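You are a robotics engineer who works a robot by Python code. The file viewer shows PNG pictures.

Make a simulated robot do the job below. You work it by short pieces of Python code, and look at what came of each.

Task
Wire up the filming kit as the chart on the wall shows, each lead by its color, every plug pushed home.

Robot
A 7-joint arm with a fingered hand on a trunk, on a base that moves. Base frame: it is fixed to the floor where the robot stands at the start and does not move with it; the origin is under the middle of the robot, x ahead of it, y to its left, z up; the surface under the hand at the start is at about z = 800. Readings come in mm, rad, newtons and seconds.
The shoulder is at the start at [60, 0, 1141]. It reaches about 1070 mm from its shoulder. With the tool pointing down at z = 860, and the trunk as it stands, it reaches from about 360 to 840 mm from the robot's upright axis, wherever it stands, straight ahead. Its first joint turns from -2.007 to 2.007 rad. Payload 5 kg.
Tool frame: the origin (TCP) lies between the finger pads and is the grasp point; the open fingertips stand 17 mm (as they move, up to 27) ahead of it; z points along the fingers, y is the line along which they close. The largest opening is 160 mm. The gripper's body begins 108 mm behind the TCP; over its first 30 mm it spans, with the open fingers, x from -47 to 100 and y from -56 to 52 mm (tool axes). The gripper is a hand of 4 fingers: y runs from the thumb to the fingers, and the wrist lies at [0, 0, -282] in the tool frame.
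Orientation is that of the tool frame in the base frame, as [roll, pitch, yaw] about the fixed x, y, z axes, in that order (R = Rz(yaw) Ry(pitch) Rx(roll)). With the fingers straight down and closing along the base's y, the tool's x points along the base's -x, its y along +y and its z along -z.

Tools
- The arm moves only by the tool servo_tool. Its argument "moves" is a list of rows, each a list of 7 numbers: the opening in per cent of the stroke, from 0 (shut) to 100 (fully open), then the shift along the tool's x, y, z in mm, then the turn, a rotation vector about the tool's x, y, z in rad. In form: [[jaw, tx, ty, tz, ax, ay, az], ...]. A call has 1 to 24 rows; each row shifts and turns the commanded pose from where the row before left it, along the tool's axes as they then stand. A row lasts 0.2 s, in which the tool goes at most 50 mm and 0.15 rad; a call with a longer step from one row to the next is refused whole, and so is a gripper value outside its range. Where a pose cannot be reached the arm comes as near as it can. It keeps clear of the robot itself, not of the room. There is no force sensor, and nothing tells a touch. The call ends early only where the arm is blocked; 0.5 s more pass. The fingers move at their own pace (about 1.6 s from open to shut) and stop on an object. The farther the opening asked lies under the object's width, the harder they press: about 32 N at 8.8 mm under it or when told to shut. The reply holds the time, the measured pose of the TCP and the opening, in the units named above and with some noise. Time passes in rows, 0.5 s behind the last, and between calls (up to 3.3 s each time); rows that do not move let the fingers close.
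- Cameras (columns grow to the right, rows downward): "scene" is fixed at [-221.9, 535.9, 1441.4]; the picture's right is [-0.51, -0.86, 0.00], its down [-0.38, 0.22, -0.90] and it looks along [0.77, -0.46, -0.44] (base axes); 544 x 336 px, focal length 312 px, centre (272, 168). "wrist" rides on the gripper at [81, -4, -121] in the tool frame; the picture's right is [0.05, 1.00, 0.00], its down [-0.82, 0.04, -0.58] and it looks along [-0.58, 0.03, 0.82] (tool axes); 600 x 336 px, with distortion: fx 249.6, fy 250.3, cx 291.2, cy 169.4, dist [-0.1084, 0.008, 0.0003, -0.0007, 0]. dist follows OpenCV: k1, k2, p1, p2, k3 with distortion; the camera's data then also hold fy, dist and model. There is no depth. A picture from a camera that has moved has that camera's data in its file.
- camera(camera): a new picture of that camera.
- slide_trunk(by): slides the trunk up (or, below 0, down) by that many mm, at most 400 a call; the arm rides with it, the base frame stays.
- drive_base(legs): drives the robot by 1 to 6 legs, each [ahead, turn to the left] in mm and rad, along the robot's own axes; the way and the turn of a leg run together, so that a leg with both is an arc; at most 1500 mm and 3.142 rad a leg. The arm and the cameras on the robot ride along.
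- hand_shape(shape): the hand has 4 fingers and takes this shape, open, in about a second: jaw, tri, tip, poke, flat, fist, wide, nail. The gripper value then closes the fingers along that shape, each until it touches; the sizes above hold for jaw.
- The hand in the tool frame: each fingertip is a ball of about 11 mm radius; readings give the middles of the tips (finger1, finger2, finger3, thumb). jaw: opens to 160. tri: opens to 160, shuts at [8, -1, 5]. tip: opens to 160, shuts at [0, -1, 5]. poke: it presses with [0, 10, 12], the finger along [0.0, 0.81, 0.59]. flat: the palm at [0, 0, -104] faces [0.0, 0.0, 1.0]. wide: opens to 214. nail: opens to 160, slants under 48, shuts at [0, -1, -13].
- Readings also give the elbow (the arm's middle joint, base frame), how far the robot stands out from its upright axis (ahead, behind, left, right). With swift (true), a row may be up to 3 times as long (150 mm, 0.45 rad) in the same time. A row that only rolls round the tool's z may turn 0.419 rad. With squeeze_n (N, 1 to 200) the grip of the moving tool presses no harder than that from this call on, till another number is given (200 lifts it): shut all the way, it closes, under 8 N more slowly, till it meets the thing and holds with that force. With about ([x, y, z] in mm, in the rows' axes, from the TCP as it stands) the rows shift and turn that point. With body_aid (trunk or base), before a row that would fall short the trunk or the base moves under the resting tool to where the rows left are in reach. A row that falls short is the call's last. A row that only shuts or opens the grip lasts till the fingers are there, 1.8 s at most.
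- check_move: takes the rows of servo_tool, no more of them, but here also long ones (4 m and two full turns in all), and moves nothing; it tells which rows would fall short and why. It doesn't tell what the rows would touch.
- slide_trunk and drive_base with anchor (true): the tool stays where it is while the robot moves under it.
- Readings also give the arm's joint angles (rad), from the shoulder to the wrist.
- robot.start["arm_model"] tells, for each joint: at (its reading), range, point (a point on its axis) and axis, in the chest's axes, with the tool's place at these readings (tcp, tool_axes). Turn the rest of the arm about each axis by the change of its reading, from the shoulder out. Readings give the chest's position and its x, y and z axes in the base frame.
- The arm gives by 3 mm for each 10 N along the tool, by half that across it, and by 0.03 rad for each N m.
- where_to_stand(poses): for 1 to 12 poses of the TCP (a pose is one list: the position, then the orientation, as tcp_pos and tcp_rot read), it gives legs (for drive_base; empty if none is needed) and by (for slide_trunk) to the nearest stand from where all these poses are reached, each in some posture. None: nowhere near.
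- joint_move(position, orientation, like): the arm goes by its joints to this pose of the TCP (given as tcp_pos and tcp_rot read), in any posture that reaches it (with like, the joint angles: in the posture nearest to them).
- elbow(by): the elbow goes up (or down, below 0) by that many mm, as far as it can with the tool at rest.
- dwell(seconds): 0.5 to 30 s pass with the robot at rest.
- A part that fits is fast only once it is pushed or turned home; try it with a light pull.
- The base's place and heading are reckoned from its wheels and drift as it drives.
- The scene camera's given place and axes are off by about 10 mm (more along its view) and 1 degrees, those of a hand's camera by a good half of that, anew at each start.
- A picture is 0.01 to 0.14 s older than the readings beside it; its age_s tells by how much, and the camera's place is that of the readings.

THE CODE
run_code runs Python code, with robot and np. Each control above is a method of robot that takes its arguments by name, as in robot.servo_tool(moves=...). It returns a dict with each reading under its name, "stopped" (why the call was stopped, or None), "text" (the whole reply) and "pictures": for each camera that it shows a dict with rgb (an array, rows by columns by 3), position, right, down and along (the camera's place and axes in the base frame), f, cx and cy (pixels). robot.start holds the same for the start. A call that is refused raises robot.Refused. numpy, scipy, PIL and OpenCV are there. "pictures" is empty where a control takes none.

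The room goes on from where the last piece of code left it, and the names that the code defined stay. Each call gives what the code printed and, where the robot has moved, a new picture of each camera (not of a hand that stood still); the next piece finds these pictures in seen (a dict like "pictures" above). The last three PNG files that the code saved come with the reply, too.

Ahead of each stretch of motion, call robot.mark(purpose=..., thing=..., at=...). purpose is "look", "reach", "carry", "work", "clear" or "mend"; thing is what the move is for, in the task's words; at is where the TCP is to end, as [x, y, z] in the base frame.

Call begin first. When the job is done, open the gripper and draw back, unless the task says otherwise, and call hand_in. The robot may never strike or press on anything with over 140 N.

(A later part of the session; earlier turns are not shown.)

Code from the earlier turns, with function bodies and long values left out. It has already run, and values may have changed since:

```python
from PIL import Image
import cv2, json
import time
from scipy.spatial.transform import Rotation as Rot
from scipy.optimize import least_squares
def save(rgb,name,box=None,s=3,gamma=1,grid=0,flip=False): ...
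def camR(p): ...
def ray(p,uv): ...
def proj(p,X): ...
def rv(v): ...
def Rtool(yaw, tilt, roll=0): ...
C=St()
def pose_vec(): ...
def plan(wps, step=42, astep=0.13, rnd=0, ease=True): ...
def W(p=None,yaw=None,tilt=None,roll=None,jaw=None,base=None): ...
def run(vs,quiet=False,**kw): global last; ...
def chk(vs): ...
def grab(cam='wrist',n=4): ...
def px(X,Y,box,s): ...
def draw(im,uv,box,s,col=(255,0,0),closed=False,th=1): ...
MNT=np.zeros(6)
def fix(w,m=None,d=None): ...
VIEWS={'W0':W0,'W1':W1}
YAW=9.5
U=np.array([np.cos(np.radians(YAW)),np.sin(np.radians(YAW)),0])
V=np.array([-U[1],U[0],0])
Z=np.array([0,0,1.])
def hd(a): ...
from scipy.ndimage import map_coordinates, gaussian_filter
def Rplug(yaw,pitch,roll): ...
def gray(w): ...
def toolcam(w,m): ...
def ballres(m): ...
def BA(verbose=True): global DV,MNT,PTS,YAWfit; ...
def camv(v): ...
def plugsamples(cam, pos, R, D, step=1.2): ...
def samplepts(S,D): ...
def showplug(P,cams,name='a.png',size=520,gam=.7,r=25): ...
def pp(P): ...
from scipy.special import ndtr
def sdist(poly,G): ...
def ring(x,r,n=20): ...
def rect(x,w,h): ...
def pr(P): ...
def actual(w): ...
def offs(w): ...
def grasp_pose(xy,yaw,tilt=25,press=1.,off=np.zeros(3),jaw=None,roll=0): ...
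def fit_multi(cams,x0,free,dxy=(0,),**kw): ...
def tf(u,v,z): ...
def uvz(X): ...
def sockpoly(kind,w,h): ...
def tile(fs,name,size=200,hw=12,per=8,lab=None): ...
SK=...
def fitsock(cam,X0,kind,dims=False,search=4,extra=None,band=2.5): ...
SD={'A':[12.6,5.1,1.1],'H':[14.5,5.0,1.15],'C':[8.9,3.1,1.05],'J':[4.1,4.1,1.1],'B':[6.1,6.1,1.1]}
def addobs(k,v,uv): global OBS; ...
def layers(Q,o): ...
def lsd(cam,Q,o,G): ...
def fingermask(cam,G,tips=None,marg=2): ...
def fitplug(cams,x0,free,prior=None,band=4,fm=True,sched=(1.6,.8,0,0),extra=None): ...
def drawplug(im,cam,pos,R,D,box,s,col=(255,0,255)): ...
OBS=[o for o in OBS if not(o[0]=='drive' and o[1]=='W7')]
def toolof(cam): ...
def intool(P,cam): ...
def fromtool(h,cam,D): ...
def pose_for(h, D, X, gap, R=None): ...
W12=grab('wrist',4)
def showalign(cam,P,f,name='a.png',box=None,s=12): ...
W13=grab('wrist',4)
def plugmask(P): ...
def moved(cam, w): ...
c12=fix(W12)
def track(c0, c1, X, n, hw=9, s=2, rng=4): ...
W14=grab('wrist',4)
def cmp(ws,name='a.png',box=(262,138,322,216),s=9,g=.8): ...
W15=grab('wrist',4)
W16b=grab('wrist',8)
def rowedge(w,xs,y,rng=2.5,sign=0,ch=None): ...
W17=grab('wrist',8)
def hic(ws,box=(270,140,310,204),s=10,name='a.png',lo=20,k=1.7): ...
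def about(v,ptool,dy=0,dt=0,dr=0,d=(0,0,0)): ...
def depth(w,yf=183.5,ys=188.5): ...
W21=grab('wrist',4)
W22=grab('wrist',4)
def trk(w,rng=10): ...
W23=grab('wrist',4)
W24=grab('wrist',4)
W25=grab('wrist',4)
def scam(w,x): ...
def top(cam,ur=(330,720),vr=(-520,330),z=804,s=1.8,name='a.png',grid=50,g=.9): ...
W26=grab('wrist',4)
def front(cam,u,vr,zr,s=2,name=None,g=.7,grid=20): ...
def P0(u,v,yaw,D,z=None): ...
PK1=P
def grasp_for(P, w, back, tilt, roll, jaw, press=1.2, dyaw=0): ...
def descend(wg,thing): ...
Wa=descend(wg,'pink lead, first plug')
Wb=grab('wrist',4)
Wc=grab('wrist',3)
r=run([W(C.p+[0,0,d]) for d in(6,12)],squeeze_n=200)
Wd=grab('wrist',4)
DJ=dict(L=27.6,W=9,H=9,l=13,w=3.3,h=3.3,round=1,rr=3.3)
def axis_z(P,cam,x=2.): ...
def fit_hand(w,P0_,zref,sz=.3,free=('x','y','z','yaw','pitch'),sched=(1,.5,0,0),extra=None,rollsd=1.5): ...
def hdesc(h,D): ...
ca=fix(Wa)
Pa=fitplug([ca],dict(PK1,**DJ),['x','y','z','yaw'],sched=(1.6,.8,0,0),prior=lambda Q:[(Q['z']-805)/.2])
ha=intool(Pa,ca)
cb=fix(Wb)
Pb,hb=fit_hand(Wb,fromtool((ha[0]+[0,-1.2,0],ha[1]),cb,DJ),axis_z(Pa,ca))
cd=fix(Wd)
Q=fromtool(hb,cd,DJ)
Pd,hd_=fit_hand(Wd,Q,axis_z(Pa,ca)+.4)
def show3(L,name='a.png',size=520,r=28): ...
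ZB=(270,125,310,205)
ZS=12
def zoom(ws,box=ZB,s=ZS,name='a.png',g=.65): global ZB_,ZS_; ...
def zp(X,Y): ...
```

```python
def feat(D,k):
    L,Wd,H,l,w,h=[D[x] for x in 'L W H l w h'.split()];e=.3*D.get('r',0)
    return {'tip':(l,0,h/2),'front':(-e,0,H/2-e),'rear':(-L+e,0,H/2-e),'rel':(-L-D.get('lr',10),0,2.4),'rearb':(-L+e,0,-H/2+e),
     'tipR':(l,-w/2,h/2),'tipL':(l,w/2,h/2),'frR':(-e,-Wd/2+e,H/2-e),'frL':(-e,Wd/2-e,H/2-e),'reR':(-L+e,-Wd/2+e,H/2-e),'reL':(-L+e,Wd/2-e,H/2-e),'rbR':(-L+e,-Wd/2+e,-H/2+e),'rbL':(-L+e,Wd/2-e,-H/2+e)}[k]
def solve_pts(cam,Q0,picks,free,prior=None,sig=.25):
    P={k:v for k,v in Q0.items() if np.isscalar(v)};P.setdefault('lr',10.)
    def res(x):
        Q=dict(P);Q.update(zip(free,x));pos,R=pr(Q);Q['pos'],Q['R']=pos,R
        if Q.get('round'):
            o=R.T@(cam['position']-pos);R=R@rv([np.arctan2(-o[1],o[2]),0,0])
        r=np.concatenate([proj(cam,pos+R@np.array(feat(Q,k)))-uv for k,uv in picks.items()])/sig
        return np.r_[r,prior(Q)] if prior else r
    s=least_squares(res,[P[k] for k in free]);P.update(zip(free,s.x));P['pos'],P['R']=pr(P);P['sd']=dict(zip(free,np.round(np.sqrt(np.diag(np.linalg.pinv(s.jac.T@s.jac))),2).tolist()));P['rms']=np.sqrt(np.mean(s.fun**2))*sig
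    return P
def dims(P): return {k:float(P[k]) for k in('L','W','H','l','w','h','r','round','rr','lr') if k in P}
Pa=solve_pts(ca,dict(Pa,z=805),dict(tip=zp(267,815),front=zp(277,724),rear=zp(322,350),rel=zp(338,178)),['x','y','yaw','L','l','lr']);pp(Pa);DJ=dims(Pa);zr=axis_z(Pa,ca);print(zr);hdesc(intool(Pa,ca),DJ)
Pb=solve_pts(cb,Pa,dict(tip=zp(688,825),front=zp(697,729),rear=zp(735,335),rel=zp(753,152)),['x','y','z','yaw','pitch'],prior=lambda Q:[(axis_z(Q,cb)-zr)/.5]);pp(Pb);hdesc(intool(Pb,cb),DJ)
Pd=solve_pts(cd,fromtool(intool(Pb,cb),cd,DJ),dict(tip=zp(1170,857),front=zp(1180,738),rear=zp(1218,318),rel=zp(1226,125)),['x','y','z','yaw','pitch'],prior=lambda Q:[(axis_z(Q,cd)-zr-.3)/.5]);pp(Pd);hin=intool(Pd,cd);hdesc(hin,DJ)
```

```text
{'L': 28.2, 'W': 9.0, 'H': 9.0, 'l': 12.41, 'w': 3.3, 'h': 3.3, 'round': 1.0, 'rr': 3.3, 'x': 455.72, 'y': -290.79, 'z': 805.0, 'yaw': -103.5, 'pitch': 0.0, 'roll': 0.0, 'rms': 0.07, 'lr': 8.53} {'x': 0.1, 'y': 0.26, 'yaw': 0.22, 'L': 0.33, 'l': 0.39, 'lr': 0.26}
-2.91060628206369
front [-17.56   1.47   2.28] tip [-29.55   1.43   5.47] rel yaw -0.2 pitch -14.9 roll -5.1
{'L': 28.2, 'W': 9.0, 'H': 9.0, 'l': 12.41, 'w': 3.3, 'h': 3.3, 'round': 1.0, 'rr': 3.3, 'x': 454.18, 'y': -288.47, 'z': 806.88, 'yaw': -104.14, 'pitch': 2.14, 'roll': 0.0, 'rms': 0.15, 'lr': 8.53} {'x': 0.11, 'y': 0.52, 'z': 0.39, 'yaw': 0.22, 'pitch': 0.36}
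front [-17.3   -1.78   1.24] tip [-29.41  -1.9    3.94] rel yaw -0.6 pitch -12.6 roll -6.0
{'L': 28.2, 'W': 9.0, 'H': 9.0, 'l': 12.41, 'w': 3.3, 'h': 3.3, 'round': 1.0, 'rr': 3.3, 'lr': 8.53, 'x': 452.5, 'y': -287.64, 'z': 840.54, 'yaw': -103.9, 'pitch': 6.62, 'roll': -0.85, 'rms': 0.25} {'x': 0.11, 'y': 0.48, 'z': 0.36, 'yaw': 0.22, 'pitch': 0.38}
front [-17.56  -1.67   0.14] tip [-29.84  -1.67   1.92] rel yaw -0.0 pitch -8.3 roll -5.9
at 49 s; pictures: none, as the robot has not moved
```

```python
SK['mic']=(tf(706.7,-373,983.6),'J');SK['light']=(tf(706.7,246,983.6),'C');SK['speaker']=(tf(706.7,122,983.6),'J');SK['monvid']=(tf(706.7,-226.8,983.6),'H')
SK['chglight']=(tf(655.7,249.4,824.5),'A');SK['chgcam']=(tf(655.7,201.9,824.5),'A');SK['chgmon']=(tf(655.7,154.4,824.5),'A');SK['chgmix']=(tf(655.7,107,824.5),'B')
RP=Rplug(YAW,0,14)
w=pose_for(hin,DJ,SK['mic'][0],13,RP);print(w)
vs=plan([W(tf(430,-345,900),-85,14,6),W(tf(570,-365,985),-15,10,16),W(w[:3]-U*30+Z*3,base=w),w],rnd=50)
chk(vs)
robot.mark(purpose='carry',thing='pink lead, first plug to MICROPHONE out',at=list(w[:3].round()))
r=run(vs);print(r['fingertips'],r['joint angles'])
We=grab('wrist',4);print(offs(We));S3=grab('scene',4)
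zoom([Wd,We],(255,125,325,235),9)
save(S3['rgb'],'b.png',(260,100,400,230),6,.9);
```

```text
[ 715.96 -255.97  981.92    9.53    8.27   19.93    0.  ]
every row is in reach
fingertips at the last pose, as now bent (base frame): [[671.0, -164.0, 1013.0], [714.0, -251.0, 997.0], [731.0, -162.0, 1017.0], [718.0, -275.0, 990.0]]
t 52.5 tcp [716.1, -255.6, 983.1] err [0.14 0.37 1.18] roterr(mrad) [-1.  6.  1.] w 0.0 stop None
[[29.9, 106.1, -1.0], [0.6, 10.1, -10.9], [-30.0, 94.3, 4.1], [0.0, -14.4, -12.2]] [0.728, 1.011, 0.499, 0.92, -0.536, 1.616, -2.609]
(array([0.9 , 1.78, 0.35]), array([-2.92,  2.43, -1.62]))
at 53 s; pictures: scene, wrist, a.png, b.png
```

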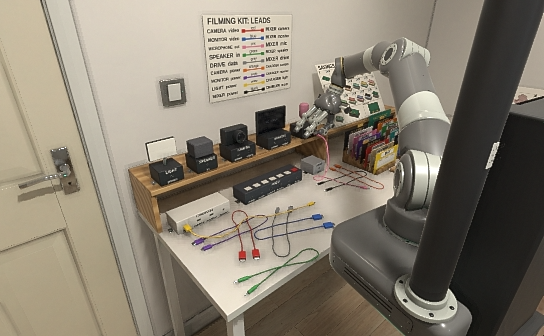

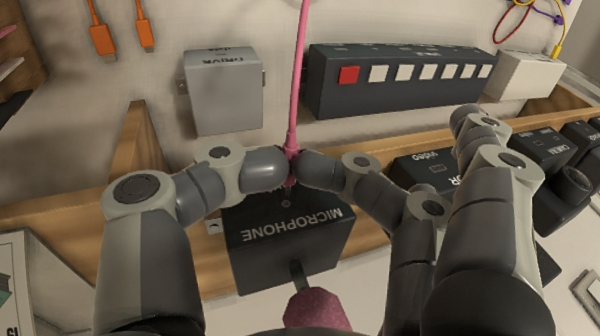

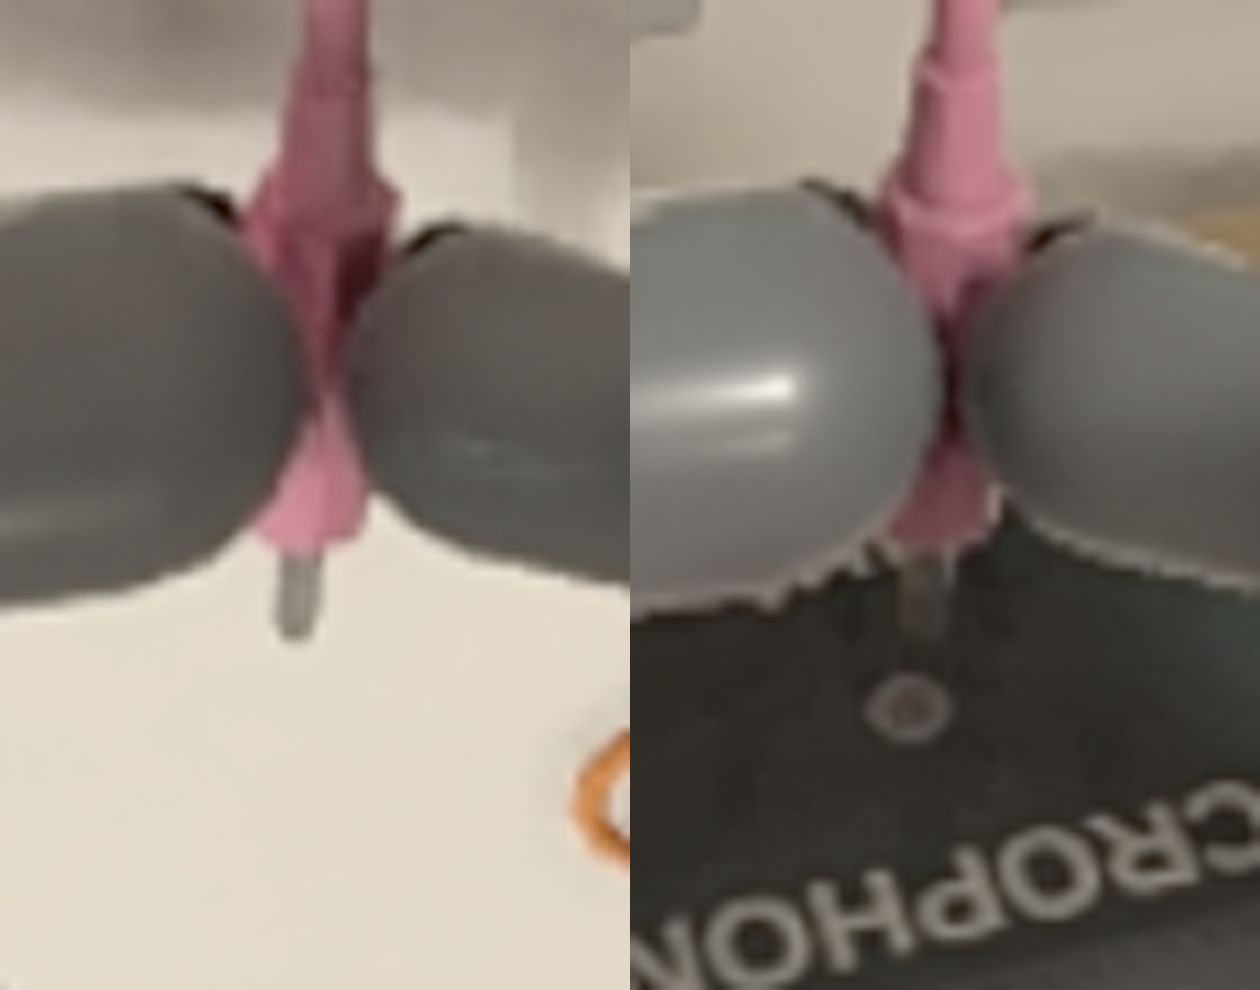

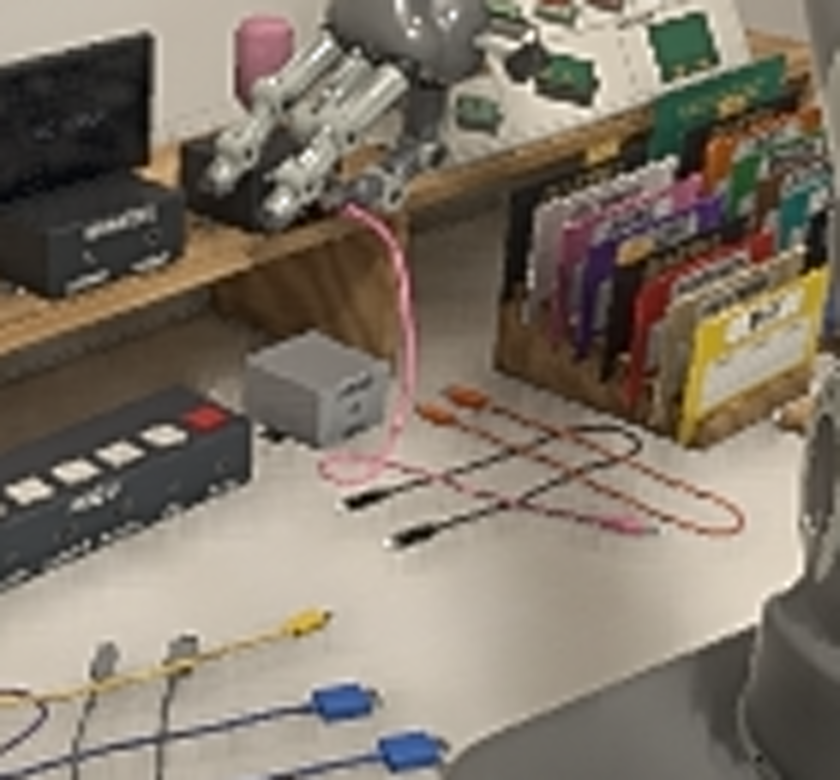

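```python
BOXES=[(655.7,735,-285.3,9.5,800.5,848.5),(655.7,735,80,276,800.5,848.5),(655.7,735,-428,-355,800.5,848.5),(696,850,-900,322,944.6,959.6),
 (706.7,786,-82.3,25.6,959.6,1007.6),(706.7,786,-259,-143.3,959.6,1007.6),(706.7,786,-417,-329,959.6,1007.6),(706.7,786,84,160,959.6,1007.6),(706.7,786,208,284,959.6,1007.6),(300,850,-1200,322,780,802.5)]
TM=np.array([U,V,Z])
def scene_pts(cam,G):
    o=TM@cam['position'];d=ray(cam,G)@TM.T;best=np.full(len(G),np.inf)
    for b in BOXES:
        lo=np.array(b[0::2]);hi=np.array(b[1::2])
        with np.errstate(all='ignore'): t1=(lo-o)/d;t2=(hi-o)/d
        tn=np.minimum(t1,t2).max(1);tf_=np.maximum(t1,t2).min(1);best=np.where((tn<tf_)&(tn>0)&(tn<best),tn,best)
    ok=np.isfinite(best);return (o+d*np.where(ok,best,0)[:,None])@TM,ok
HM=np.zeros((336,600),np.uint8)
for poly in([(84,336),(86,190),(106,166),(160,160),(190,136),(295,136),(295,200),(252,202),(224,216),(196,232),(208,336)],[(288,142),(345,143),(390,150),(425,180),(445,185),(440,105),(480,95),(550,120),(566,180),(556,336),(378,336),(394,242),(342,204),(288,196)],[(200,336),(240,318),(350,318),(400,336)],[(272,0),(320,0),(314,202),(268,202)]): cv2.fillPoly(HM,[np.array(poly)],1)
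HM=cv2.dilate(HM,np.ones((5,5),np.uint8))
def hp(w,s): g=np.log(gray(w)+12);return gaussian_filter(g,s)-gaussian_filter(g,s*2.2+1)
def dense(c0,w,init=None,rot=.002,tr=3,wface=1):
    c1=moved(c0,w) if init is None else init;x=np.zeros(6)
    def camx(x):
        o=dict(c1);R=rv(x[:3]/1000)@camR(c1);pt=toolof(c1)[0];o['position']=pt+rv(x[:3]/1000)@(c1['position']-pt)+x[3:];o['right'],o['down'],o['along']=R.T;return o
    for s in(3.5,1.8,.8):
        I0,I1=hp(c0,s),hp(c1,s);gy,gx=np.gradient(I0);mag=np.hypot(gx,gy);M=cv2.dilate(HM,np.ones((int(s*3)|1,)*2,np.uint8))>0;mag[M]=0;mag[:4]=0;mag[-4:]=0;mag[:,:25]=0;mag[:,-25:]=0
        idx=np.argsort(mag.ravel())[::-1][:9000];G=np.c_[idx%600,idx//600].astype(float);X,ok=scene_pts(c0,G);uv=proj(camx(x),X)
        ok&=(uv[:,0]>6)&(uv[:,0]<593)&(uv[:,1]>6)&(uv[:,1]<329);ok[ok]&=~M[uv[ok,1].astype(int),uv[ok,0].astype(int)];G,X=G[ok],X[ok];y0=I0[G[:,1].astype(int),G[:,0].astype(int)];sc=y0.std()*.35
        def res(d):
            xx=x+d-1;uv=proj(camx(xx),X);return np.r_[(map_coordinates(I1,[uv[:,1],uv[:,0]],order=1,mode='nearest')-y0)/sc]
        for it in range(12):
            r0=res(np.ones(6));J=np.array([(res(np.ones(6)+e*.1)-res(np.ones(6)-e*.1))/.2 for e in np.eye(6)]).T;wt=1/(1+r0**2)/40
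            pri=np.r_[[1/(rot*1000*3)**2]*3,[1/tr**2]*3];dx=-np.linalg.solve((J.T*wt)@J+np.diag(pri),(J.T*wt)@r0+pri*x);x=x+dx
            if np.abs(dx).max()<.01: break
    o=camx(x);o['q']=float(np.median(np.abs(r0)));o['dev']=uvz(x[3:]);o['drot']=TM@x[:3];return o
t=time.time()
for w in(W13,W14,W15,W16b,W17,W21,W22,W23,W24):
    c=dense(c12,w);print(uvz(w['cmd'][:3]-W12['cmd'][:3]),c['dev'],c['drot'],round(c['q'],2))
print(time.time()-t)
ce=fix(We);f=fitsock(ce,*SK['mic'],search=5);print(uvz(f['X']),f['r2'])
def zoomc(ws,box=ZB,s=ZS,name='a.png'):
    global ZB_,ZS_;ZB_,ZS_=box,s;ims=[]
    for w in ws:
        im=save(w['rgb'],None,box,s,1).astype(float);g=np.log(im+6);lo,hi=np.percentile(g,[.5,99]);ims.append(np.clip((g-lo)/(hi-lo)*255,0,255).astype(np.uint8))
    Image.fromarray(np.hstack(ims)).save(name)
We=grab('wrist',10);zoomc([We],(270,125,310,212),11)
```

```text
[10.8   0.85  2.05] [-0.58 -0.66  1.06] [-1.55 -1.03 -1.1 ] 0.57
[15.8   1.55  1.15] [-1.83 -0.62  0.56] [-2.33  0.36 -1.56] 0.55
[19.8   1.55  1.15] [-2.47 -0.6   0.77] [-2.8  -0.08 -1.82] 0.62
[22.8   1.55  1.15] [-4.42 -0.41  0.78] [-3.39  1.19 -2.09] 0.61
[17.8   1.55  1.15] [ 0.52 -0.58  0.98] [-3.11 -2.63 -1.76] 0.61
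[25.8   1.55  1.15] [-4.18 -0.53  1.04] [-9.89  3.79 -3.07] 0.66
[29.2   1.55  1.95] [-0.33 -4.09 -1.89] [-9.36 -1.16  3.26] 1.73
[30.7   1.55  1.95] [-0.11 -1.89  2.33] [-0.3   5.53 -0.42] 1.78
[21.2   1.55  1.95] [ 1.61 -0.66  0.34] [-8.63  0.12 -2.14] 0.66
6.811075687408447
[ 706.7  -371.48  982.15] 0.9561287404142749
at 53 s; pictures: a.png
```

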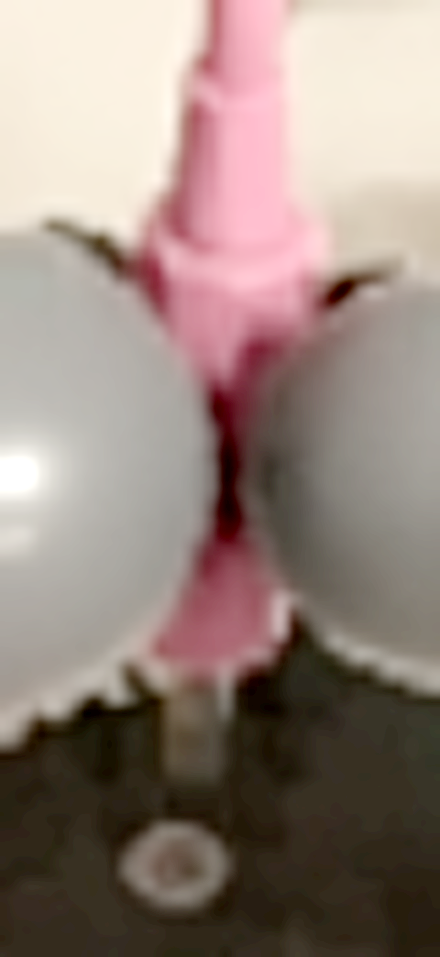

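```python
def socket_in(w,name,search=5,extra=None,cam=None):
    cam=fix(w) if cam is None else cam;X0,kind=SK[name];f=fitsock(cam,X0,kind,search=search,extra=extra)
    # the two pose readings are averaged; then take the point of the ray nearest to the mapped socket
    e=.5*(np.array(w['rd']['tcp_pos'])-toolof(cam)[0]);Xm=X0-e;d=ray(cam,f['uv']);A=np.diag([1,.25,1.])@TM
    t=np.linalg.lstsq((A@d)[:,None],A@(Xm-cam['position']),rcond=None)[0][0];X=cam['position']+t*d
    print(name,'on face',uvz(f['X']),'r2 %.2f'%f['r2'],'map',uvz(Xm),'used',uvz(X));f['S']=X;return f
def tipof(P): return P['pos']+P['R'][:,0]*P['l']
def aim(cam,h,D,S,gap,Rp=None,dz=0,dv=0):
    # commanded pose that brings the tip `gap` before S, from a solved camera
    pt,Rt=toolof(cam);v=cam['cmd'];Rc=Rtool(*v[3:6]);dR=Rt@Rc.T;dp=pt-v[:3]
    Rp=Rplug(YAW,0,0) if Rp is None else Rp;Rt2=Rp@h[1].T;p=S+Z*dz+V*dv-Rp[:,0]*(gap+D['l'])-Rt2@h[0]
    y,a,b=Rot.from_matrix(dR.T@Rt2@np.diag([-1.,1,-1])).as_euler('ZXY',degrees=True);y+=360*round((C.yaw-y)/360)
    return W(p-dp,y,-b,a)
def dense2(c0,w,**k):
    c=moved(c0,w);c['position']=c['position']+.5*((np.array(w['rd']['tcp_pos'])+actual(w)[0]-2*w['cmd'][:3])-(np.array(c0['rd']['tcp_pos'])+c0.get('rep',toolof(c0)[0])-2*c0['cmd'][:3]))
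    o=dense(c0,w,c,**k);o['rep']=actual(w)[0];o['dev']=uvz(toolof(o)[0]-toolof(moved(c0,w))[0]);return o
ce=fix(We)
Pe=solve_pts(ce,fromtool(hin,ce,DJ),dict(tip=zp(192,787),front=zp(203,672),rear=zp(238,280),rel=zp(238,97)),['x','y','z','yaw','pitch'],prior=lambda Q:[(axis_z(Q,ce)-zr-.5)/.5]);pp(Pe);hin=intool(Pe,ce);hdesc(hin,DJ)
f=socket_in(We,'mic');S=f['S'];print('tip',uvz(tipof(Pe)))
RP=Rplug(YAW,0,Pe['roll']);w=aim(ce,hin,DJ,S,2.2,RP);print(w-pose_vec())
robot.mark(purpose='work',thing='pink lead, first plug into MICROPHONE out',at=list((w[:3]+U*15).round()))
r=run([W(w[:3]-U*5,base=w),w])
Wf=grab('wrist',6);cf=dense2(ce,Wf);print(cf['dev'],cf['drot'],cf['q'])
def status(cam,h,D,S,kind,name='a.png',s=10,box=(266,150,314,212)):
    P=fromtool(h,cam,D);print('tip - socket (u,v,z)',uvz(tipof(P)-S),'yaw %.1f pitch %.1f roll %.1f'%(P['yaw']-YAW,P['pitch'],P['roll']))
    im=save(cam['rgb'],None,box,s,1).astype(float);g=np.log(im+10);lo,hi=np.percentile(g,[.5,99]);im=np.clip((g-lo)/(hi-lo)*255,0,255).astype(np.uint8);im2=im.copy()
    drawplug(im2,cam,P['pos'],P['R'],P,box,s);p=sockpoly(kind,*SD[kind][:2]);draw(im2,proj(cam,S+p[:,:1]*V+p[:,1:]*Z),box,s,(0,255,255),True)
    if name: Image.fromarray(np.hstack([im,im2])).save(name)
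    return P,im
status(cf,hin,DJ,S,'J');
```

```text
{'L': 28.2, 'W': 9.0, 'H': 9.0, 'l': 12.41, 'w': 3.3, 'h': 3.3, 'round': 1.0, 'rr': 3.3, 'lr': 8.53, 'x': 733.97, 'y': -253.86, 'z': 984.15, 'yaw': 9.27, 'pitch': 1.09, 'roll': 13.86, 'rms': 0.41} {'x': 0.4, 'y': 0.23, 'z': 0.38, 'yaw': 0.24, 'pitch': 0.38}
front [-17.14  -1.68  -0.19] tip [-29.45  -1.62   1.33] rel yaw 0.3 pitch -7.0 roll -5.9
mic on face [ 706.7  -371.47  982.08] r2 0.95 map [ 707.19 -372.37  983.19] used [ 706.46 -371.54  982.24]
tip [ 694.41 -371.56  984.39]
[ 9.68  1.52 -1.59 -0.16 -1.16 -0.    0.  ]
t 54.3 tcp [725.8, -254.5, 980.9] err [ 0.16 -0.06  0.57] roterr(mrad) [-5.  0.  2.] w 0.0 stop None
[-1.56 -1.63 -0.76] [-0.82 -3.16  4.24] 0.39364051818847656
tip - socket (u,v,z) [-3.75 -1.5  -0.69] yaw 0.2 pitch 0.2 roll 13.8
at 54 s; pictures: scene, wrist, a.png
```

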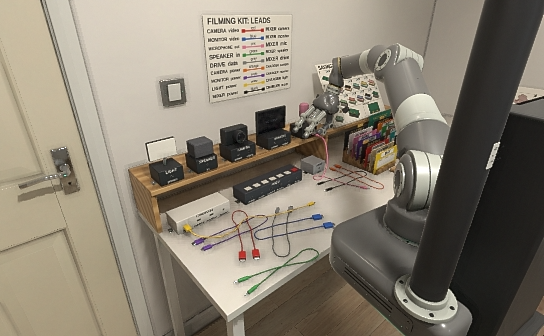

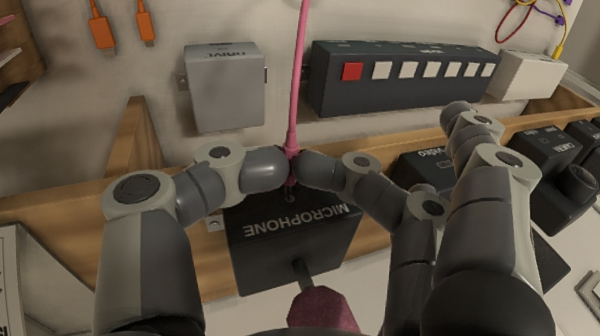

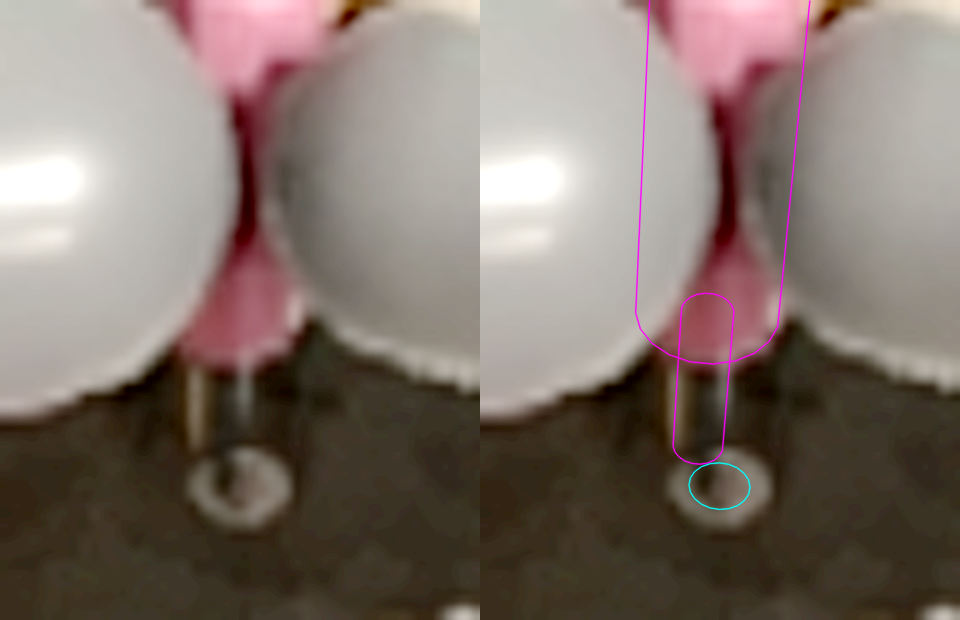

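```python
w=aim(cf,hin,DJ,S,-2.5,RP);w[3:6]=pose_vec()[3:6];print(uvz(w[:3]-C.p))
r=run([W(w[:3]-U*5,base=w),w])
Wg=grab('wrist',6);cg=dense2(cf,Wg);print(cg['dev'],cg['drot'],cg['q'])
status(cg,hin,DJ,S,'J',box=(266,130,314,212),s=9);
```

```text
[6.26 1.63 0.78]
t 55.2 tcp [730.5, -253.9, 981.4] err [-1.05 -2.1   0.28] roterr(mrad) [-4.  3.  0.] w 0.0 stop None
[-0.7  -0.72 -0.33] [-1.02  5.41 -4.  ] 0.32787689566612244
tip - socket (u,v,z) [ 1.8  -0.71 -0.39] yaw 0.0 pitch -0.1 roll 13.8
at 56 s; pictures: scene, wrist, a.png
```

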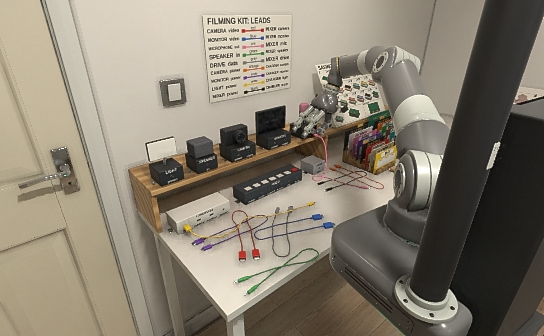

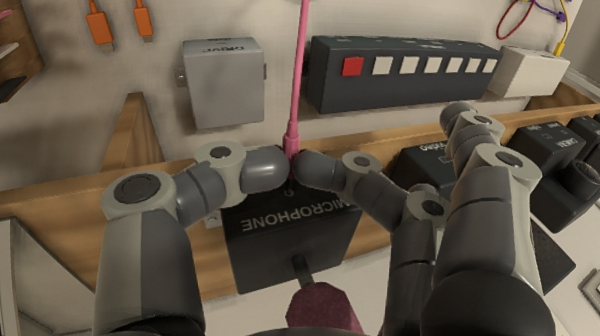

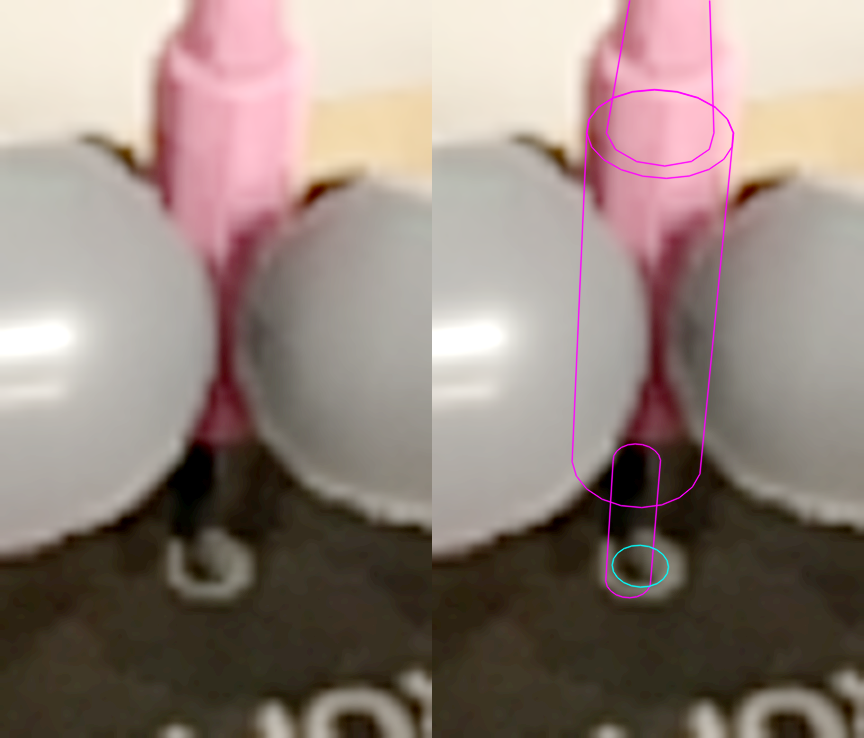

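```python
def wire(cam,name='a.png',box=(130,0,600,336),s=3.4,g=.6,boxes=None):
    im=save(cam['rgb'],None,box,s,g)
    for b in boxes or BOXES[:9]:
        t=np.linspace(0,1,12)[:,None]
        for a,c in(((0,2,4),(0,3,4)),((0,2,5),(0,3,5)),((0,2,4),(0,2,5)),((0,3,4),(0,3,5))):
            A=tf(*[b[i] for i in a]);B=tf(*[b[i] for i in c]);Pm=A+(B-A)*np.linspace(0,1,40)[:,None];cc=(Pm-cam['position'])@camR(cam);ok=(cc[:,2]>20)&(np.hypot(cc[:,0],cc[:,1])<1.8*cc[:,2])
            if ok.sum()>1: draw(im,proj(cam,Pm[ok]),box,s,(0,255,0))
    for k,(X,kind) in SK.items():
        cc=(X-cam['position'])@camR(cam)
        if cc[2]>20 and np.hypot(cc[0],cc[1])<1.8*cc[2]: p=sockpoly(kind,*SD[kind][:2]);draw(im,proj(cam,X+p[:,:1]*V+p[:,1:]*Z),box,s,(0,255,255),True)
    Image.fromarray(im).save(name)
wire(fix(We))
zoomc([We,Wf,Wg],(268,122,312,212),11,'b.png')
```

```text
at 56 s; pictures: a.png, b.png
```

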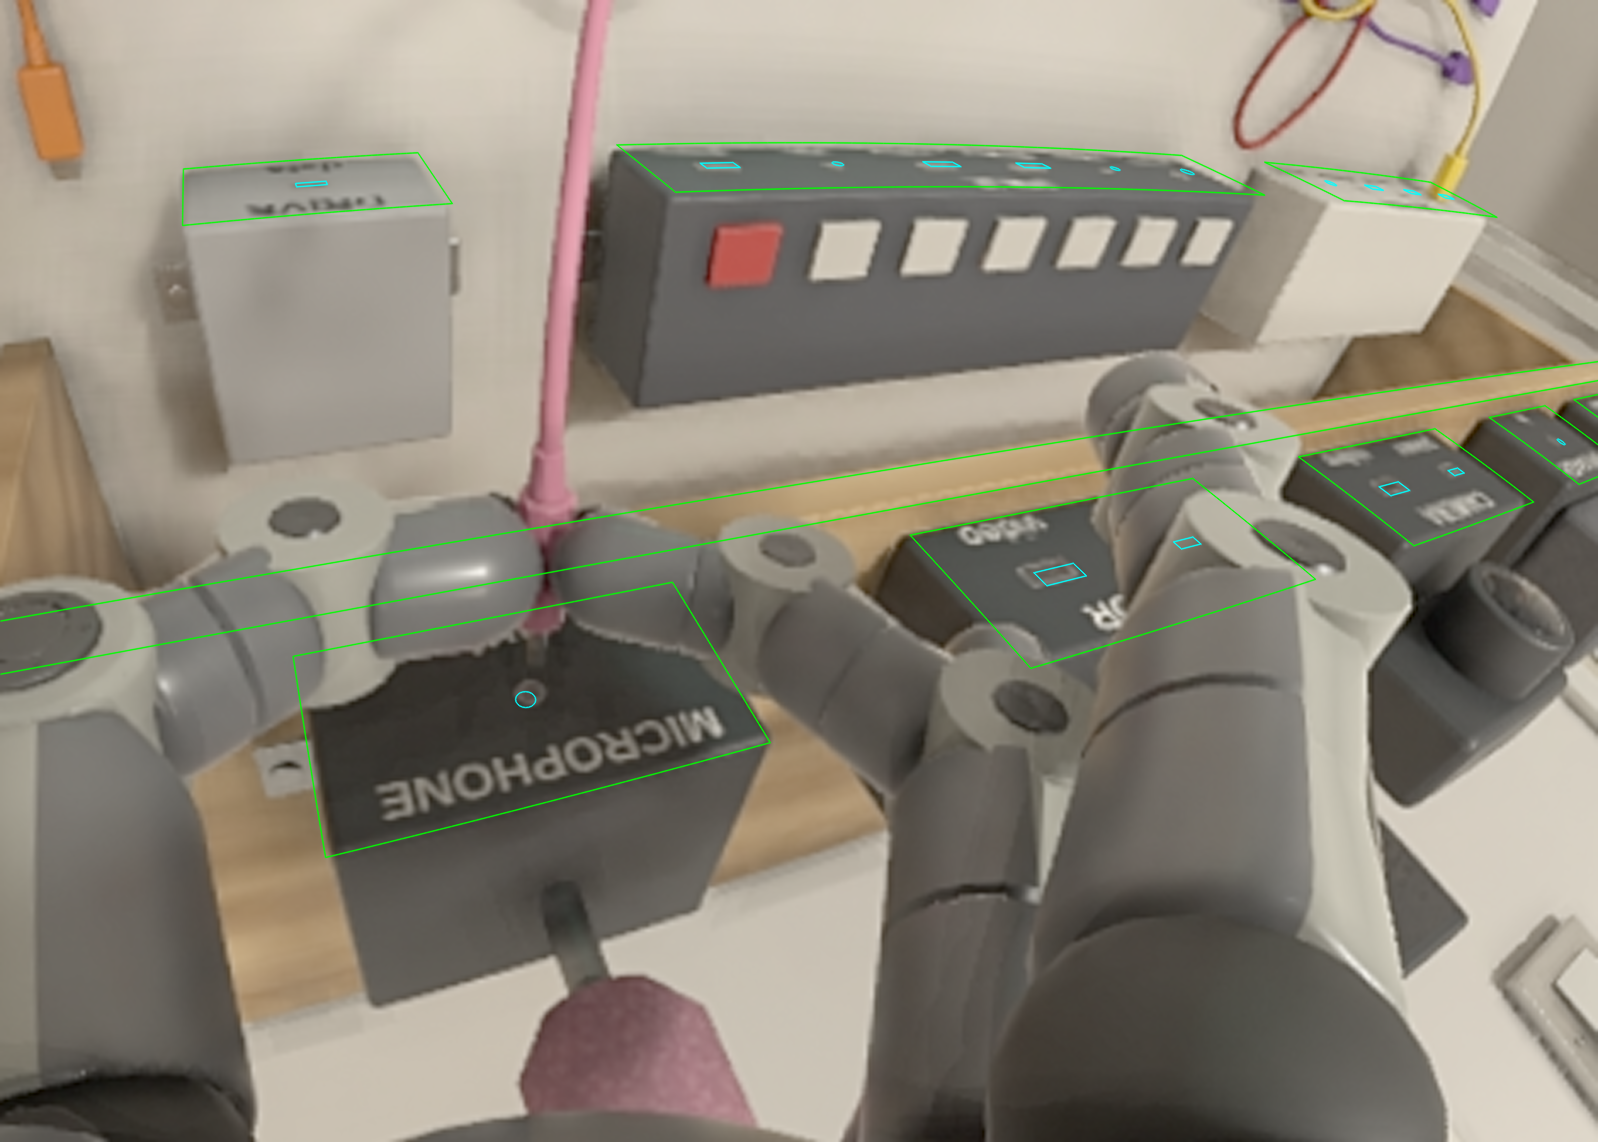

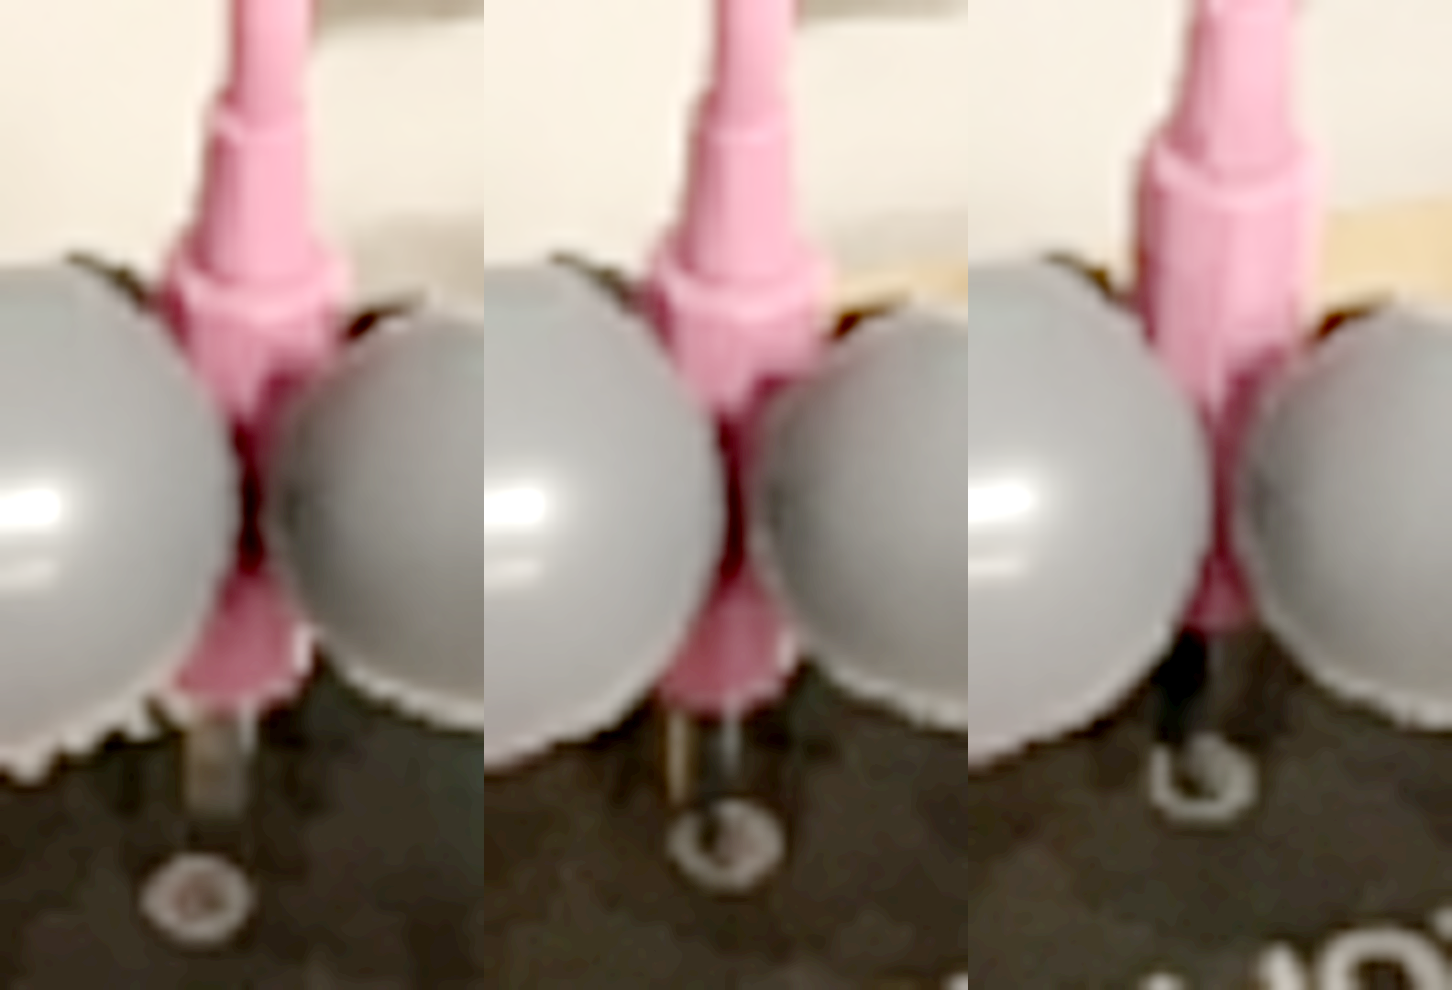

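```python
for v,w in dict(W12=W12,W25=W25,W26=W26,We=We,Wf=Wf,Wg=Wg).items(): VIEWS[v]=w;DV[v]=np.zeros(6)
for v in('W8','W11'): VIEWS.pop(v,None)
OBS=[o for o in OBS if o[1] in VIEWS]
def visible(cam,X,n,hw,hm=True):
    a=np.cross(n,V);Pw=X+np.array([[i*hw*.8*a+j*hw*V for i in(-1,0,1)] for j in(-1,0,1)]).reshape(-1,3);cc=(Pw-cam['position'])@camR(cam)
    if (cc[:,2]<20).any() or (np.hypot(cc[:,0],cc[:,1])>1.7*cc[:,2]).any(): return 0
    uv=proj(cam,Pw)
    if (uv<3).any() or (uv[:,0]>596).any() or (uv[:,1]>332).any(): return 0
    if hm and HM[uv[:,1].astype(int),uv[:,0].astype(int)].sum()>0: return 0
    c=proj(cam,X);Xs,ok=scene_pts(cam,c[None])
    if not ok[0] or np.linalg.norm(Xs[0]-X)>14: return 0
    J=np.array([proj(cam,X+a)-c,proj(cam,X+V)-c]);return float(np.linalg.svd(J)[1][-1])
def patch(cam,X,hv,hz,s=2):
    tv=np.arange(-hv*s,hv*s+1)/s;tz=np.arange(-hz*s,hz*s+1)/s;uv=proj(cam,X+tz[:,None,None]*Z+tv[None,:,None]*V).astype(np.float32)
    if 'g' not in cam: cam['g']=gray(cam)
    return cv2.remap(cam['g'],uv[...,0],uv[...,1],cv2.INTER_CUBIC)
def match(cam,X,T,rng=5,s=2):
    hz,hv=(T.shape[0]-1)//(2*s),(T.shape[1]-1)//(2*s);m=cv2.matchTemplate(patch(cam,X,hv+rng,hz+rng),T,cv2.TM_CCOEFF_NORMED);i,j=np.unravel_index(m.argmax(),m.shape)
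    if not(0<i<m.shape[0]-1 and 0<j<m.shape[1]-1): return None,0
    di=.5*(m[i-1,j]-m[i+1,j])/(m[i-1,j]-2*m[i,j]+m[i+1,j]);dj=.5*(m[i,j-1]-m[i,j+1])/(m[i,j-1]-2*m[i,j]+m[i,j+1])
    return proj(cam,X+Z*((i+di)/s-rng)+V*((j+dj)/s-rng)),m[i,j]
def fitbutton(cam,X0,dm=(19,22,3.5),free=False):
    img=gray(cam) if cam['rgb'][tuple(proj(cam,X0).astype(int)[::-1])].std()<25 else cam['rgb'][...,0]
    def polys(x):
        a,b,h=x[2:5] if free else dm;c=X0+U*x[0]+V*x[1];t=np.array([c+U*i*a/2+V*j*b/2 for i in(-1,1) for j in(-1,1)]);return proj(cam,np.r_[t,t-Z*h]),proj(cam,t)
    x=np.r_[0,0,dm] if free else np.zeros(2)
    for sg,bd in((2,5),(.6,2.5),(.6,2.5)):
        po=polys(x)[0];lo=np.maximum(np.floor(po.min(0)-bd),0).astype(int);hi=np.minimum(np.ceil(po.max(0)+bd),[599,335]).astype(int)
        G=np.stack(np.meshgrid(np.arange(lo[0],hi[0]+1),np.arange(lo[1],hi[1]+1)),-1).reshape(-1,2);G=G[sdist(po,G)>-bd];Y=(gaussian_filter(img,1.9) if sg>1 else img)[G[:,1],G[:,0]].astype(float)
        def m(x):
            po,pi=polys(x);a=ndtr(sdist(po,G)/sg);b=ndtr(sdist(pi,G)/sg);g=(G-G.mean(0))/10;A=np.c_[1-a,a-b,b,g] if sg<1 else np.c_[1-b,b];return A@np.linalg.lstsq(A,Y,rcond=None)[0]-Y
        x0=x.copy();x=x0+least_squares(lambda d:m(x0+d-1),np.ones(len(x)),diff_step=.02,max_nfev=15).x-1
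    return proj(cam,X0+U*x[0]+V*x[1]),1-m(x).var()/Y.var(),x
LM={}
for i in range(7): LM['btn%d'%i]=dict(X=tf(675.4,-17.5-40.3*i,852.6),kind='btn')
for v,i in(('W7',5),('W10',4),('W10',5),('We',5),('We',4),('W3',4)): print(v,i,fitbutton(camv(v),LM['btn%d'%i]['X'],free=True)[1:])
```

```text
W7 5 (np.float64(0.6298045558411318), array([-10.22,   1.27,   9.95,  25.52,   4.46]))
W10 4 (np.float64(0.9842917856222189), array([ 1.1 ,  0.88, 20.97, 23.05,  2.37]))
W10 5 (np.float64(0.9718604902338848), array([ 1.26,  1.07, 20.65, 23.44,  2.67]))
We 5 (np.float64(0.9885347674358795), array([ 0.61,  0.08, 20.26, 23.42,  5.05]))
We 4 (np.float64(0.985626166807638), array([ 0.64, -1.2 , 20.48, 23.93,  0.75]))
W3 4 (np.float64(0.9607227707374476), array([ 1.24,  1.17, 23.1 , 22.19,  2.34]))
at 56 s; pictures: none, as the robot has not moved
```

```python
BD=(20.6,23.4,2.6)
for i in range(7): LM['btn%d'%i]=dict(X=tf(676.2,-17-40.3*i,852.3),kind='btn',grp='btn')
for k,(X,kind) in SK.items(): LM[k]=dict(X=np.array(X),kind=kind,grp='lo' if X[2]<900 else 'hi')
LM['mic']['X']=tf(706.7,-371.8,983.6);LM['monvid']['X']=tf(706.7,-227,983.6)
CAMS={v:camv(v) for v in VIEWS}
def cands():
    for b in BOXES[:3]+BOXES[4:9]:
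        for z in(b[4]+8.5,b[4]+39.5):
            for v in np.arange(b[2]+14,b[3]-12,16): yield tf(b[0],v,z)
def add_patches(cams,minres=.55):
    n=0
    for X in cands():
        nm='p%d_%d'%(round(X@V),round(X[2]));best=max(((visible(c,X,U,11),v) for v,c in cams.items()))
        if best[0]<minres or (nm in LM and LM[nm]['res']*1.25>best[0]): continue
        T=patch(cams[best[1]],X,9,6);g=gaussian_filter(T,1)
        if min(np.diff(g,axis=0).std(),np.diff(g,axis=1).std())<1.3: continue
        LM[nm]=dict(X=X,kind='p',T=T,res=best[0],ref=best[1],grp='lo' if X[2]<900 else 'hi');n+=1
        for v in LOB: LOB[v].pop(nm,None)
    return n
def observe(cam,rng=5,hm=True):
    ob={}
    for k,l in LM.items():
        X=l['X']
        if l['kind']=='btn':
            if visible(cam,X,Z,12,hm)>.3:
                try: uv,q,x=fitbutton(cam,X,BD)
                except Exception: continue
                if q>.93 and np.abs(x).max()<rng+2: ob[k]=uv
        elif l['kind']=='p':
            if visible(cam,X,U,9,hm)>.33:
                uv,q=match(cam,X,l['T'],rng)
                if q>.7: ob[k]=uv
        elif not l.get('full') and visible(cam,X,U,8,hm)>.4:
            f=fitsock(cam,X,l['kind'],search=min(rng,3.5))
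            if f['r2']>.78 and f['cf'][4]<f['cf'][3]: ob[k]=f['uv']
    return ob
LOB={};print(add_patches(CAMS))
t=time.time()
for v,c in CAMS.items(): LOB[v]=observe(c,hm=v!='W0');print(v,len(LOB[v]),end='; ')
print(time.time()-t)
from scipy.sparse import lil_matrix
def dcam(w,m,d):
    o=fix(w,m);c=toolof(o)[0];R=rv(d[:3]);o['position']=c+R@(o['position']-c)+d[3:];o['right'],o['down'],o['along']=(R@camR(o)).T;return o
DW={}
def BA2(show=True):
    global MNT,GP
    names=[k for k in LM if sum(k in LOB[v] for v in LOB)>=1];vn=list(LOB);ix={k:i for i,k in enumerate(names)};nv=len(vn)
    ob={v:(np.array([ix[k] for k in LOB[v]],int),np.array(list(LOB[v].values())).reshape(-1,2)) for v in vn}
    grp=np.array([LM[k]['grp'] for k in names]);sock=np.array([LM[k]['kind'] in SD for k in names]);X0=np.array([LM[k]['X'] for k in names])
    def res(x):
        m=x[:6];g=x[6:13];dv=x[13:13+6*nv].reshape(-1,6);X=x[13+6*nv:].reshape(-1,3);u=X@hd(g[0])
        r=[m[:3]/.012,m[3:]/4,(dv[:,:3]/.002).ravel(),(dv[:,3:]/1.).ravel()]+[b/.4/np.sqrt(len(b))*1.5 for b in ballres(m)]
        r+=[(u[grp=='lo']-g[1])/.05,(u[grp=='hi']-g[2])/.05,(u[grp=='btn']-g[3])/.1,(X[grp=='btn',2]-g[4])/.05,(X[sock&(grp=='lo'),2]-g[5])/.1,(X[sock&(grp=='hi'),2]-g[6])/.1,(X-X0).ravel()/8]
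        for j,v in enumerate(vn): r.append(((proj(dcam(VIEWS[v],m,dv[j]),X[ob[v][0]])-ob[v][1])/.3).ravel())
        return np.concatenate(r)
    x0=np.r_[MNT,GP,np.concatenate([DW.get(v,np.zeros(6)) for v in vn]),X0.ravel()]
    s=least_squares(res,x0,loss='soft_l1',x_scale='jac',max_nfev=25);x=s.x;MNT=x[:6];GP=x[6:13]
    for j,v in enumerate(vn): DW[v]=x[13+6*j:19+6*j];CAMS[v]=dcam(VIEWS[v],MNT,DW[v])
    for k,X in zip(names,x[13+6*nv:].reshape(-1,3)): LM[k]['X']=X
    print('mount',np.degrees(MNT[:3]),MNT[3:],'planes',GP)
    if show:
        for v in vn:
            e=np.linalg.norm(proj(CAMS[v],np.array([LM[k]['X'] for k in LOB[v]]))-ob[v][1],axis=1) if len(LOB[v]) else np.zeros(1);print(v,len(LOB[v]),TM@DW[v][:3]*1000,uvz(DW[v][3:]),'med %.2f max %.1f'%(np.median(e),e.max()))
GP=np.array([9.5,655.7,706.7,676.2,852.3,824.5,983.6]);t=time.time();BA2();print(time.time()-t)
print({k:uvz(l['X']).round(1).tolist() for k,l in LM.items() if l['kind']!='p'})
```

```text
36
W0 23; W1 24; W2 0; W3 6; W5 2; W6 21; W7 14; W10 15; W12 0; W25 7; W26 2; We 13; Wf 11; Wg 8; 13.81886076927185
mount [ 0.23 -0.05 -1.11] [-0.4   3.98 -0.66] planes [  9.46 656.08 706.53 675.84 852.59 823.8  983.33]
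W0 23 [-0.96 -1.95  0.37] [ 0.94 -0.02  0.4 ] med 0.09 max 0.3
W1 24 [0.5  0.94 0.67] [-0.57 -0.86 -0.21] med 0.06 max 0.3
W2 0 [-0. -0.  0.] [-0.  0.  0.] med 0.00 max 0.0
W3 6 [ 0.39 -0.11 -0.53] [-0.72 -0.54  0.24] med 0.08 max 0.1
W5 2 [0.24 0.07 0.09] [ 0.02  0.25 -0.26] med 0.04 max 0.0
W6 21 [ 0.1   0.   -0.78] [-0.76 -0.22 -0.18] med 0.06 max 0.2
W7 14 [-0.96 -0.11 -0.13] [0.61 0.21 0.02] med 0.05 max 0.2
W10 15 [0.01 0.01 0.52] [-0.28  0.67  0.15] med 0.07 max 0.2
W12 0 [-0.  0. -0.] [0. 0. 0.] med 0.00 max 0.0
W25 7 [-0.24  0.86 -0.12] [-1.54 -0.48 -0.44] med 0.08 max 0.3
W26 2 [-0. -0. -0.] [ 0.   -0.01  0.  ] med 0.00 max 0.0
We 13 [ 1.25  0.58 -0.18] [-0.4  -0.63  1.65] med 0.06 max 0.2
Wf 11 [ 0.84 -0.33  0.67] [ 0.06  0.91 -0.63] med 0.05 max 0.1
Wg 8 [-0.05  0.02  0.48] [0.29 0.26 0.37] med 0.06 max 0.1
36.20904350280762
{'btn0': [675.8, -18.3, 852.6], 'btn1': [675.8, -58.1, 852.6], 'btn2': [675.8, -98.0, 852.6], 'btn3': [675.7, -137.9, 852.6], 'btn4': [675.7, -177.7, 852.6], 'btn5': [675.7, -217.7, 852.6], 'btn6': [675.7, -257.5, 852.6], 'mixdrv': [655.9, -257.5, 823.8], 'mixmic': [655.9, -209.8, 823.8], 'mixmon': [656.0, -161.9, 823.8], 'mixcam': [656.0, -114.1, 823.8], 'mixspk': [656.0, -66.5, 823.8], 'campow': [706.5, -1.9, 983.3], 'camvid': [706.5, -53.8, 983.3], 'monpow': [706.4, -174.5, 983.3], 'mixpow': [656.1, -18.5, 823.8], 'drive': [655.8, -392.6, 823.8], 'chglight': [655.7, 249.4, 824.5], 'mic': [706.7, -371.8, 983.6], 'light': [706.7, 246.0, 983.6], 'speaker': [706.7, 122.0, 983.6], 'monvid': [706.7, -227.0, 983.6], 'chgcam': [655.7, 201.9, 824.5], 'chgmon': [655.7, 154.4, 824.5], 'chgmix': [656.2, 104.6, 823.8]}
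at 56 s; pictures: none, as the robot has not moved
```

```python
def sock_on_face(cam,name,search=3,extra=None):
    X=LM[name]['X'];u=GP[1] if X[2]<900 else GP[2];X=X+hd(GP[0])*(u-X@hd(GP[0]));f=fitsock(cam,X,LM[name]['kind'],search=search,extra=extra);return f
f=sock_on_face(CAMS['We'],'mic');S=f['X'];print(uvz(S))
for v in('We','Wf','Wg'): print(v,uvz(toolof(CAMS[v])[0]-S),uvz(toolof(CAMS[v])[0]-VIEWS[v]['cmd'][:3]))
ca=fix(Wa)
ZB_,ZS_=ZB,ZS
Pa=solve_pts(ca,dict(Pa,z=toolof(ca)[0][2]+1.4),dict(tip=zp(267,815),front=zp(277,724),rear=zp(322,350),rel=zp(338,178)),['x','y','yaw','L','l','lr']);pp(Pa);print(axis_z(Pa,ca))
ZB_,ZS_=(268,122,312,212),11
for v,pk in(('We',dict(tip=zp(214,818),front=zp(225,705),rear=zp(258,312),rel=zp(260,130))),('Wf',dict(front=zp(710,705),rear=zp(742,312),rel=zp(744,135))),('Wg',dict(front=zp(1208,633),rear=zp(1232,203),rel=zp(1238,8)))):
    c=CAMS[v];P=solve_pts(c,fromtool(hin,c,DJ),pk,['x','y','z','yaw','pitch'],prior=lambda Q:[(axis_z(Q,c)-zr-.5)/.3]);hdesc(intool(P,c),DJ);print('  tip-socket',uvz(tipof(P)-S),P['rms'])
Wg2=grab('wrist',16)
zoomc([Wf,Wg2],(274,172,304,204),24)
```

```text
[ 706.27 -372.09  983.6 ]
We [-41.6    2.44   0.33] [0.78 0.98 2.01]
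Wf [-33.19   0.71  -2.09] [-0.63 -0.66  1.18]
Wg [-27.86   1.33  -1.28] [-1.55 -1.67  1.21]
{'L': 28.4, 'W': 9.0, 'H': 9.0, 'l': 12.42, 'w': 3.3, 'h': 3.3, 'round': 1.0, 'rr': 3.3, 'x': 455.52, 'y': -292.12, 'z': 803.98, 'yaw': -103.41, 'pitch': 0.0, 'roll': 0.0, 'rms': 0.07, 'lr': 8.63} {'x': 0.1, 'y': 0.26, 'yaw': 0.22, 'L': 0.33, 'l': 0.39, 'lr': 0.26}
-1.84795718819321
front [-17.16  -1.75  -0.01] tip [-29.47  -1.67   1.57] rel yaw 0.4 pitch -7.3 roll -5.9
  tip-socket [-12.2   -0.08   2.19] 0.3543078721007451
front [-17.15  -1.58   0.21] tip [-29.44  -1.42   1.92] rel yaw 0.7 pitch -7.9 roll -5.8
  tip-socket [-3.74 -1.2  -0.94] 0.29408643011611973
front [-11.15  -1.25  -1.28] tip [-23.5   -0.95  -0.12] rel yaw 1.4 pitch -5.4 roll -5.8
  tip-socket [-4.55 -0.66  1.15] 0.37052799349441745
at 56 s; pictures: a.png
```

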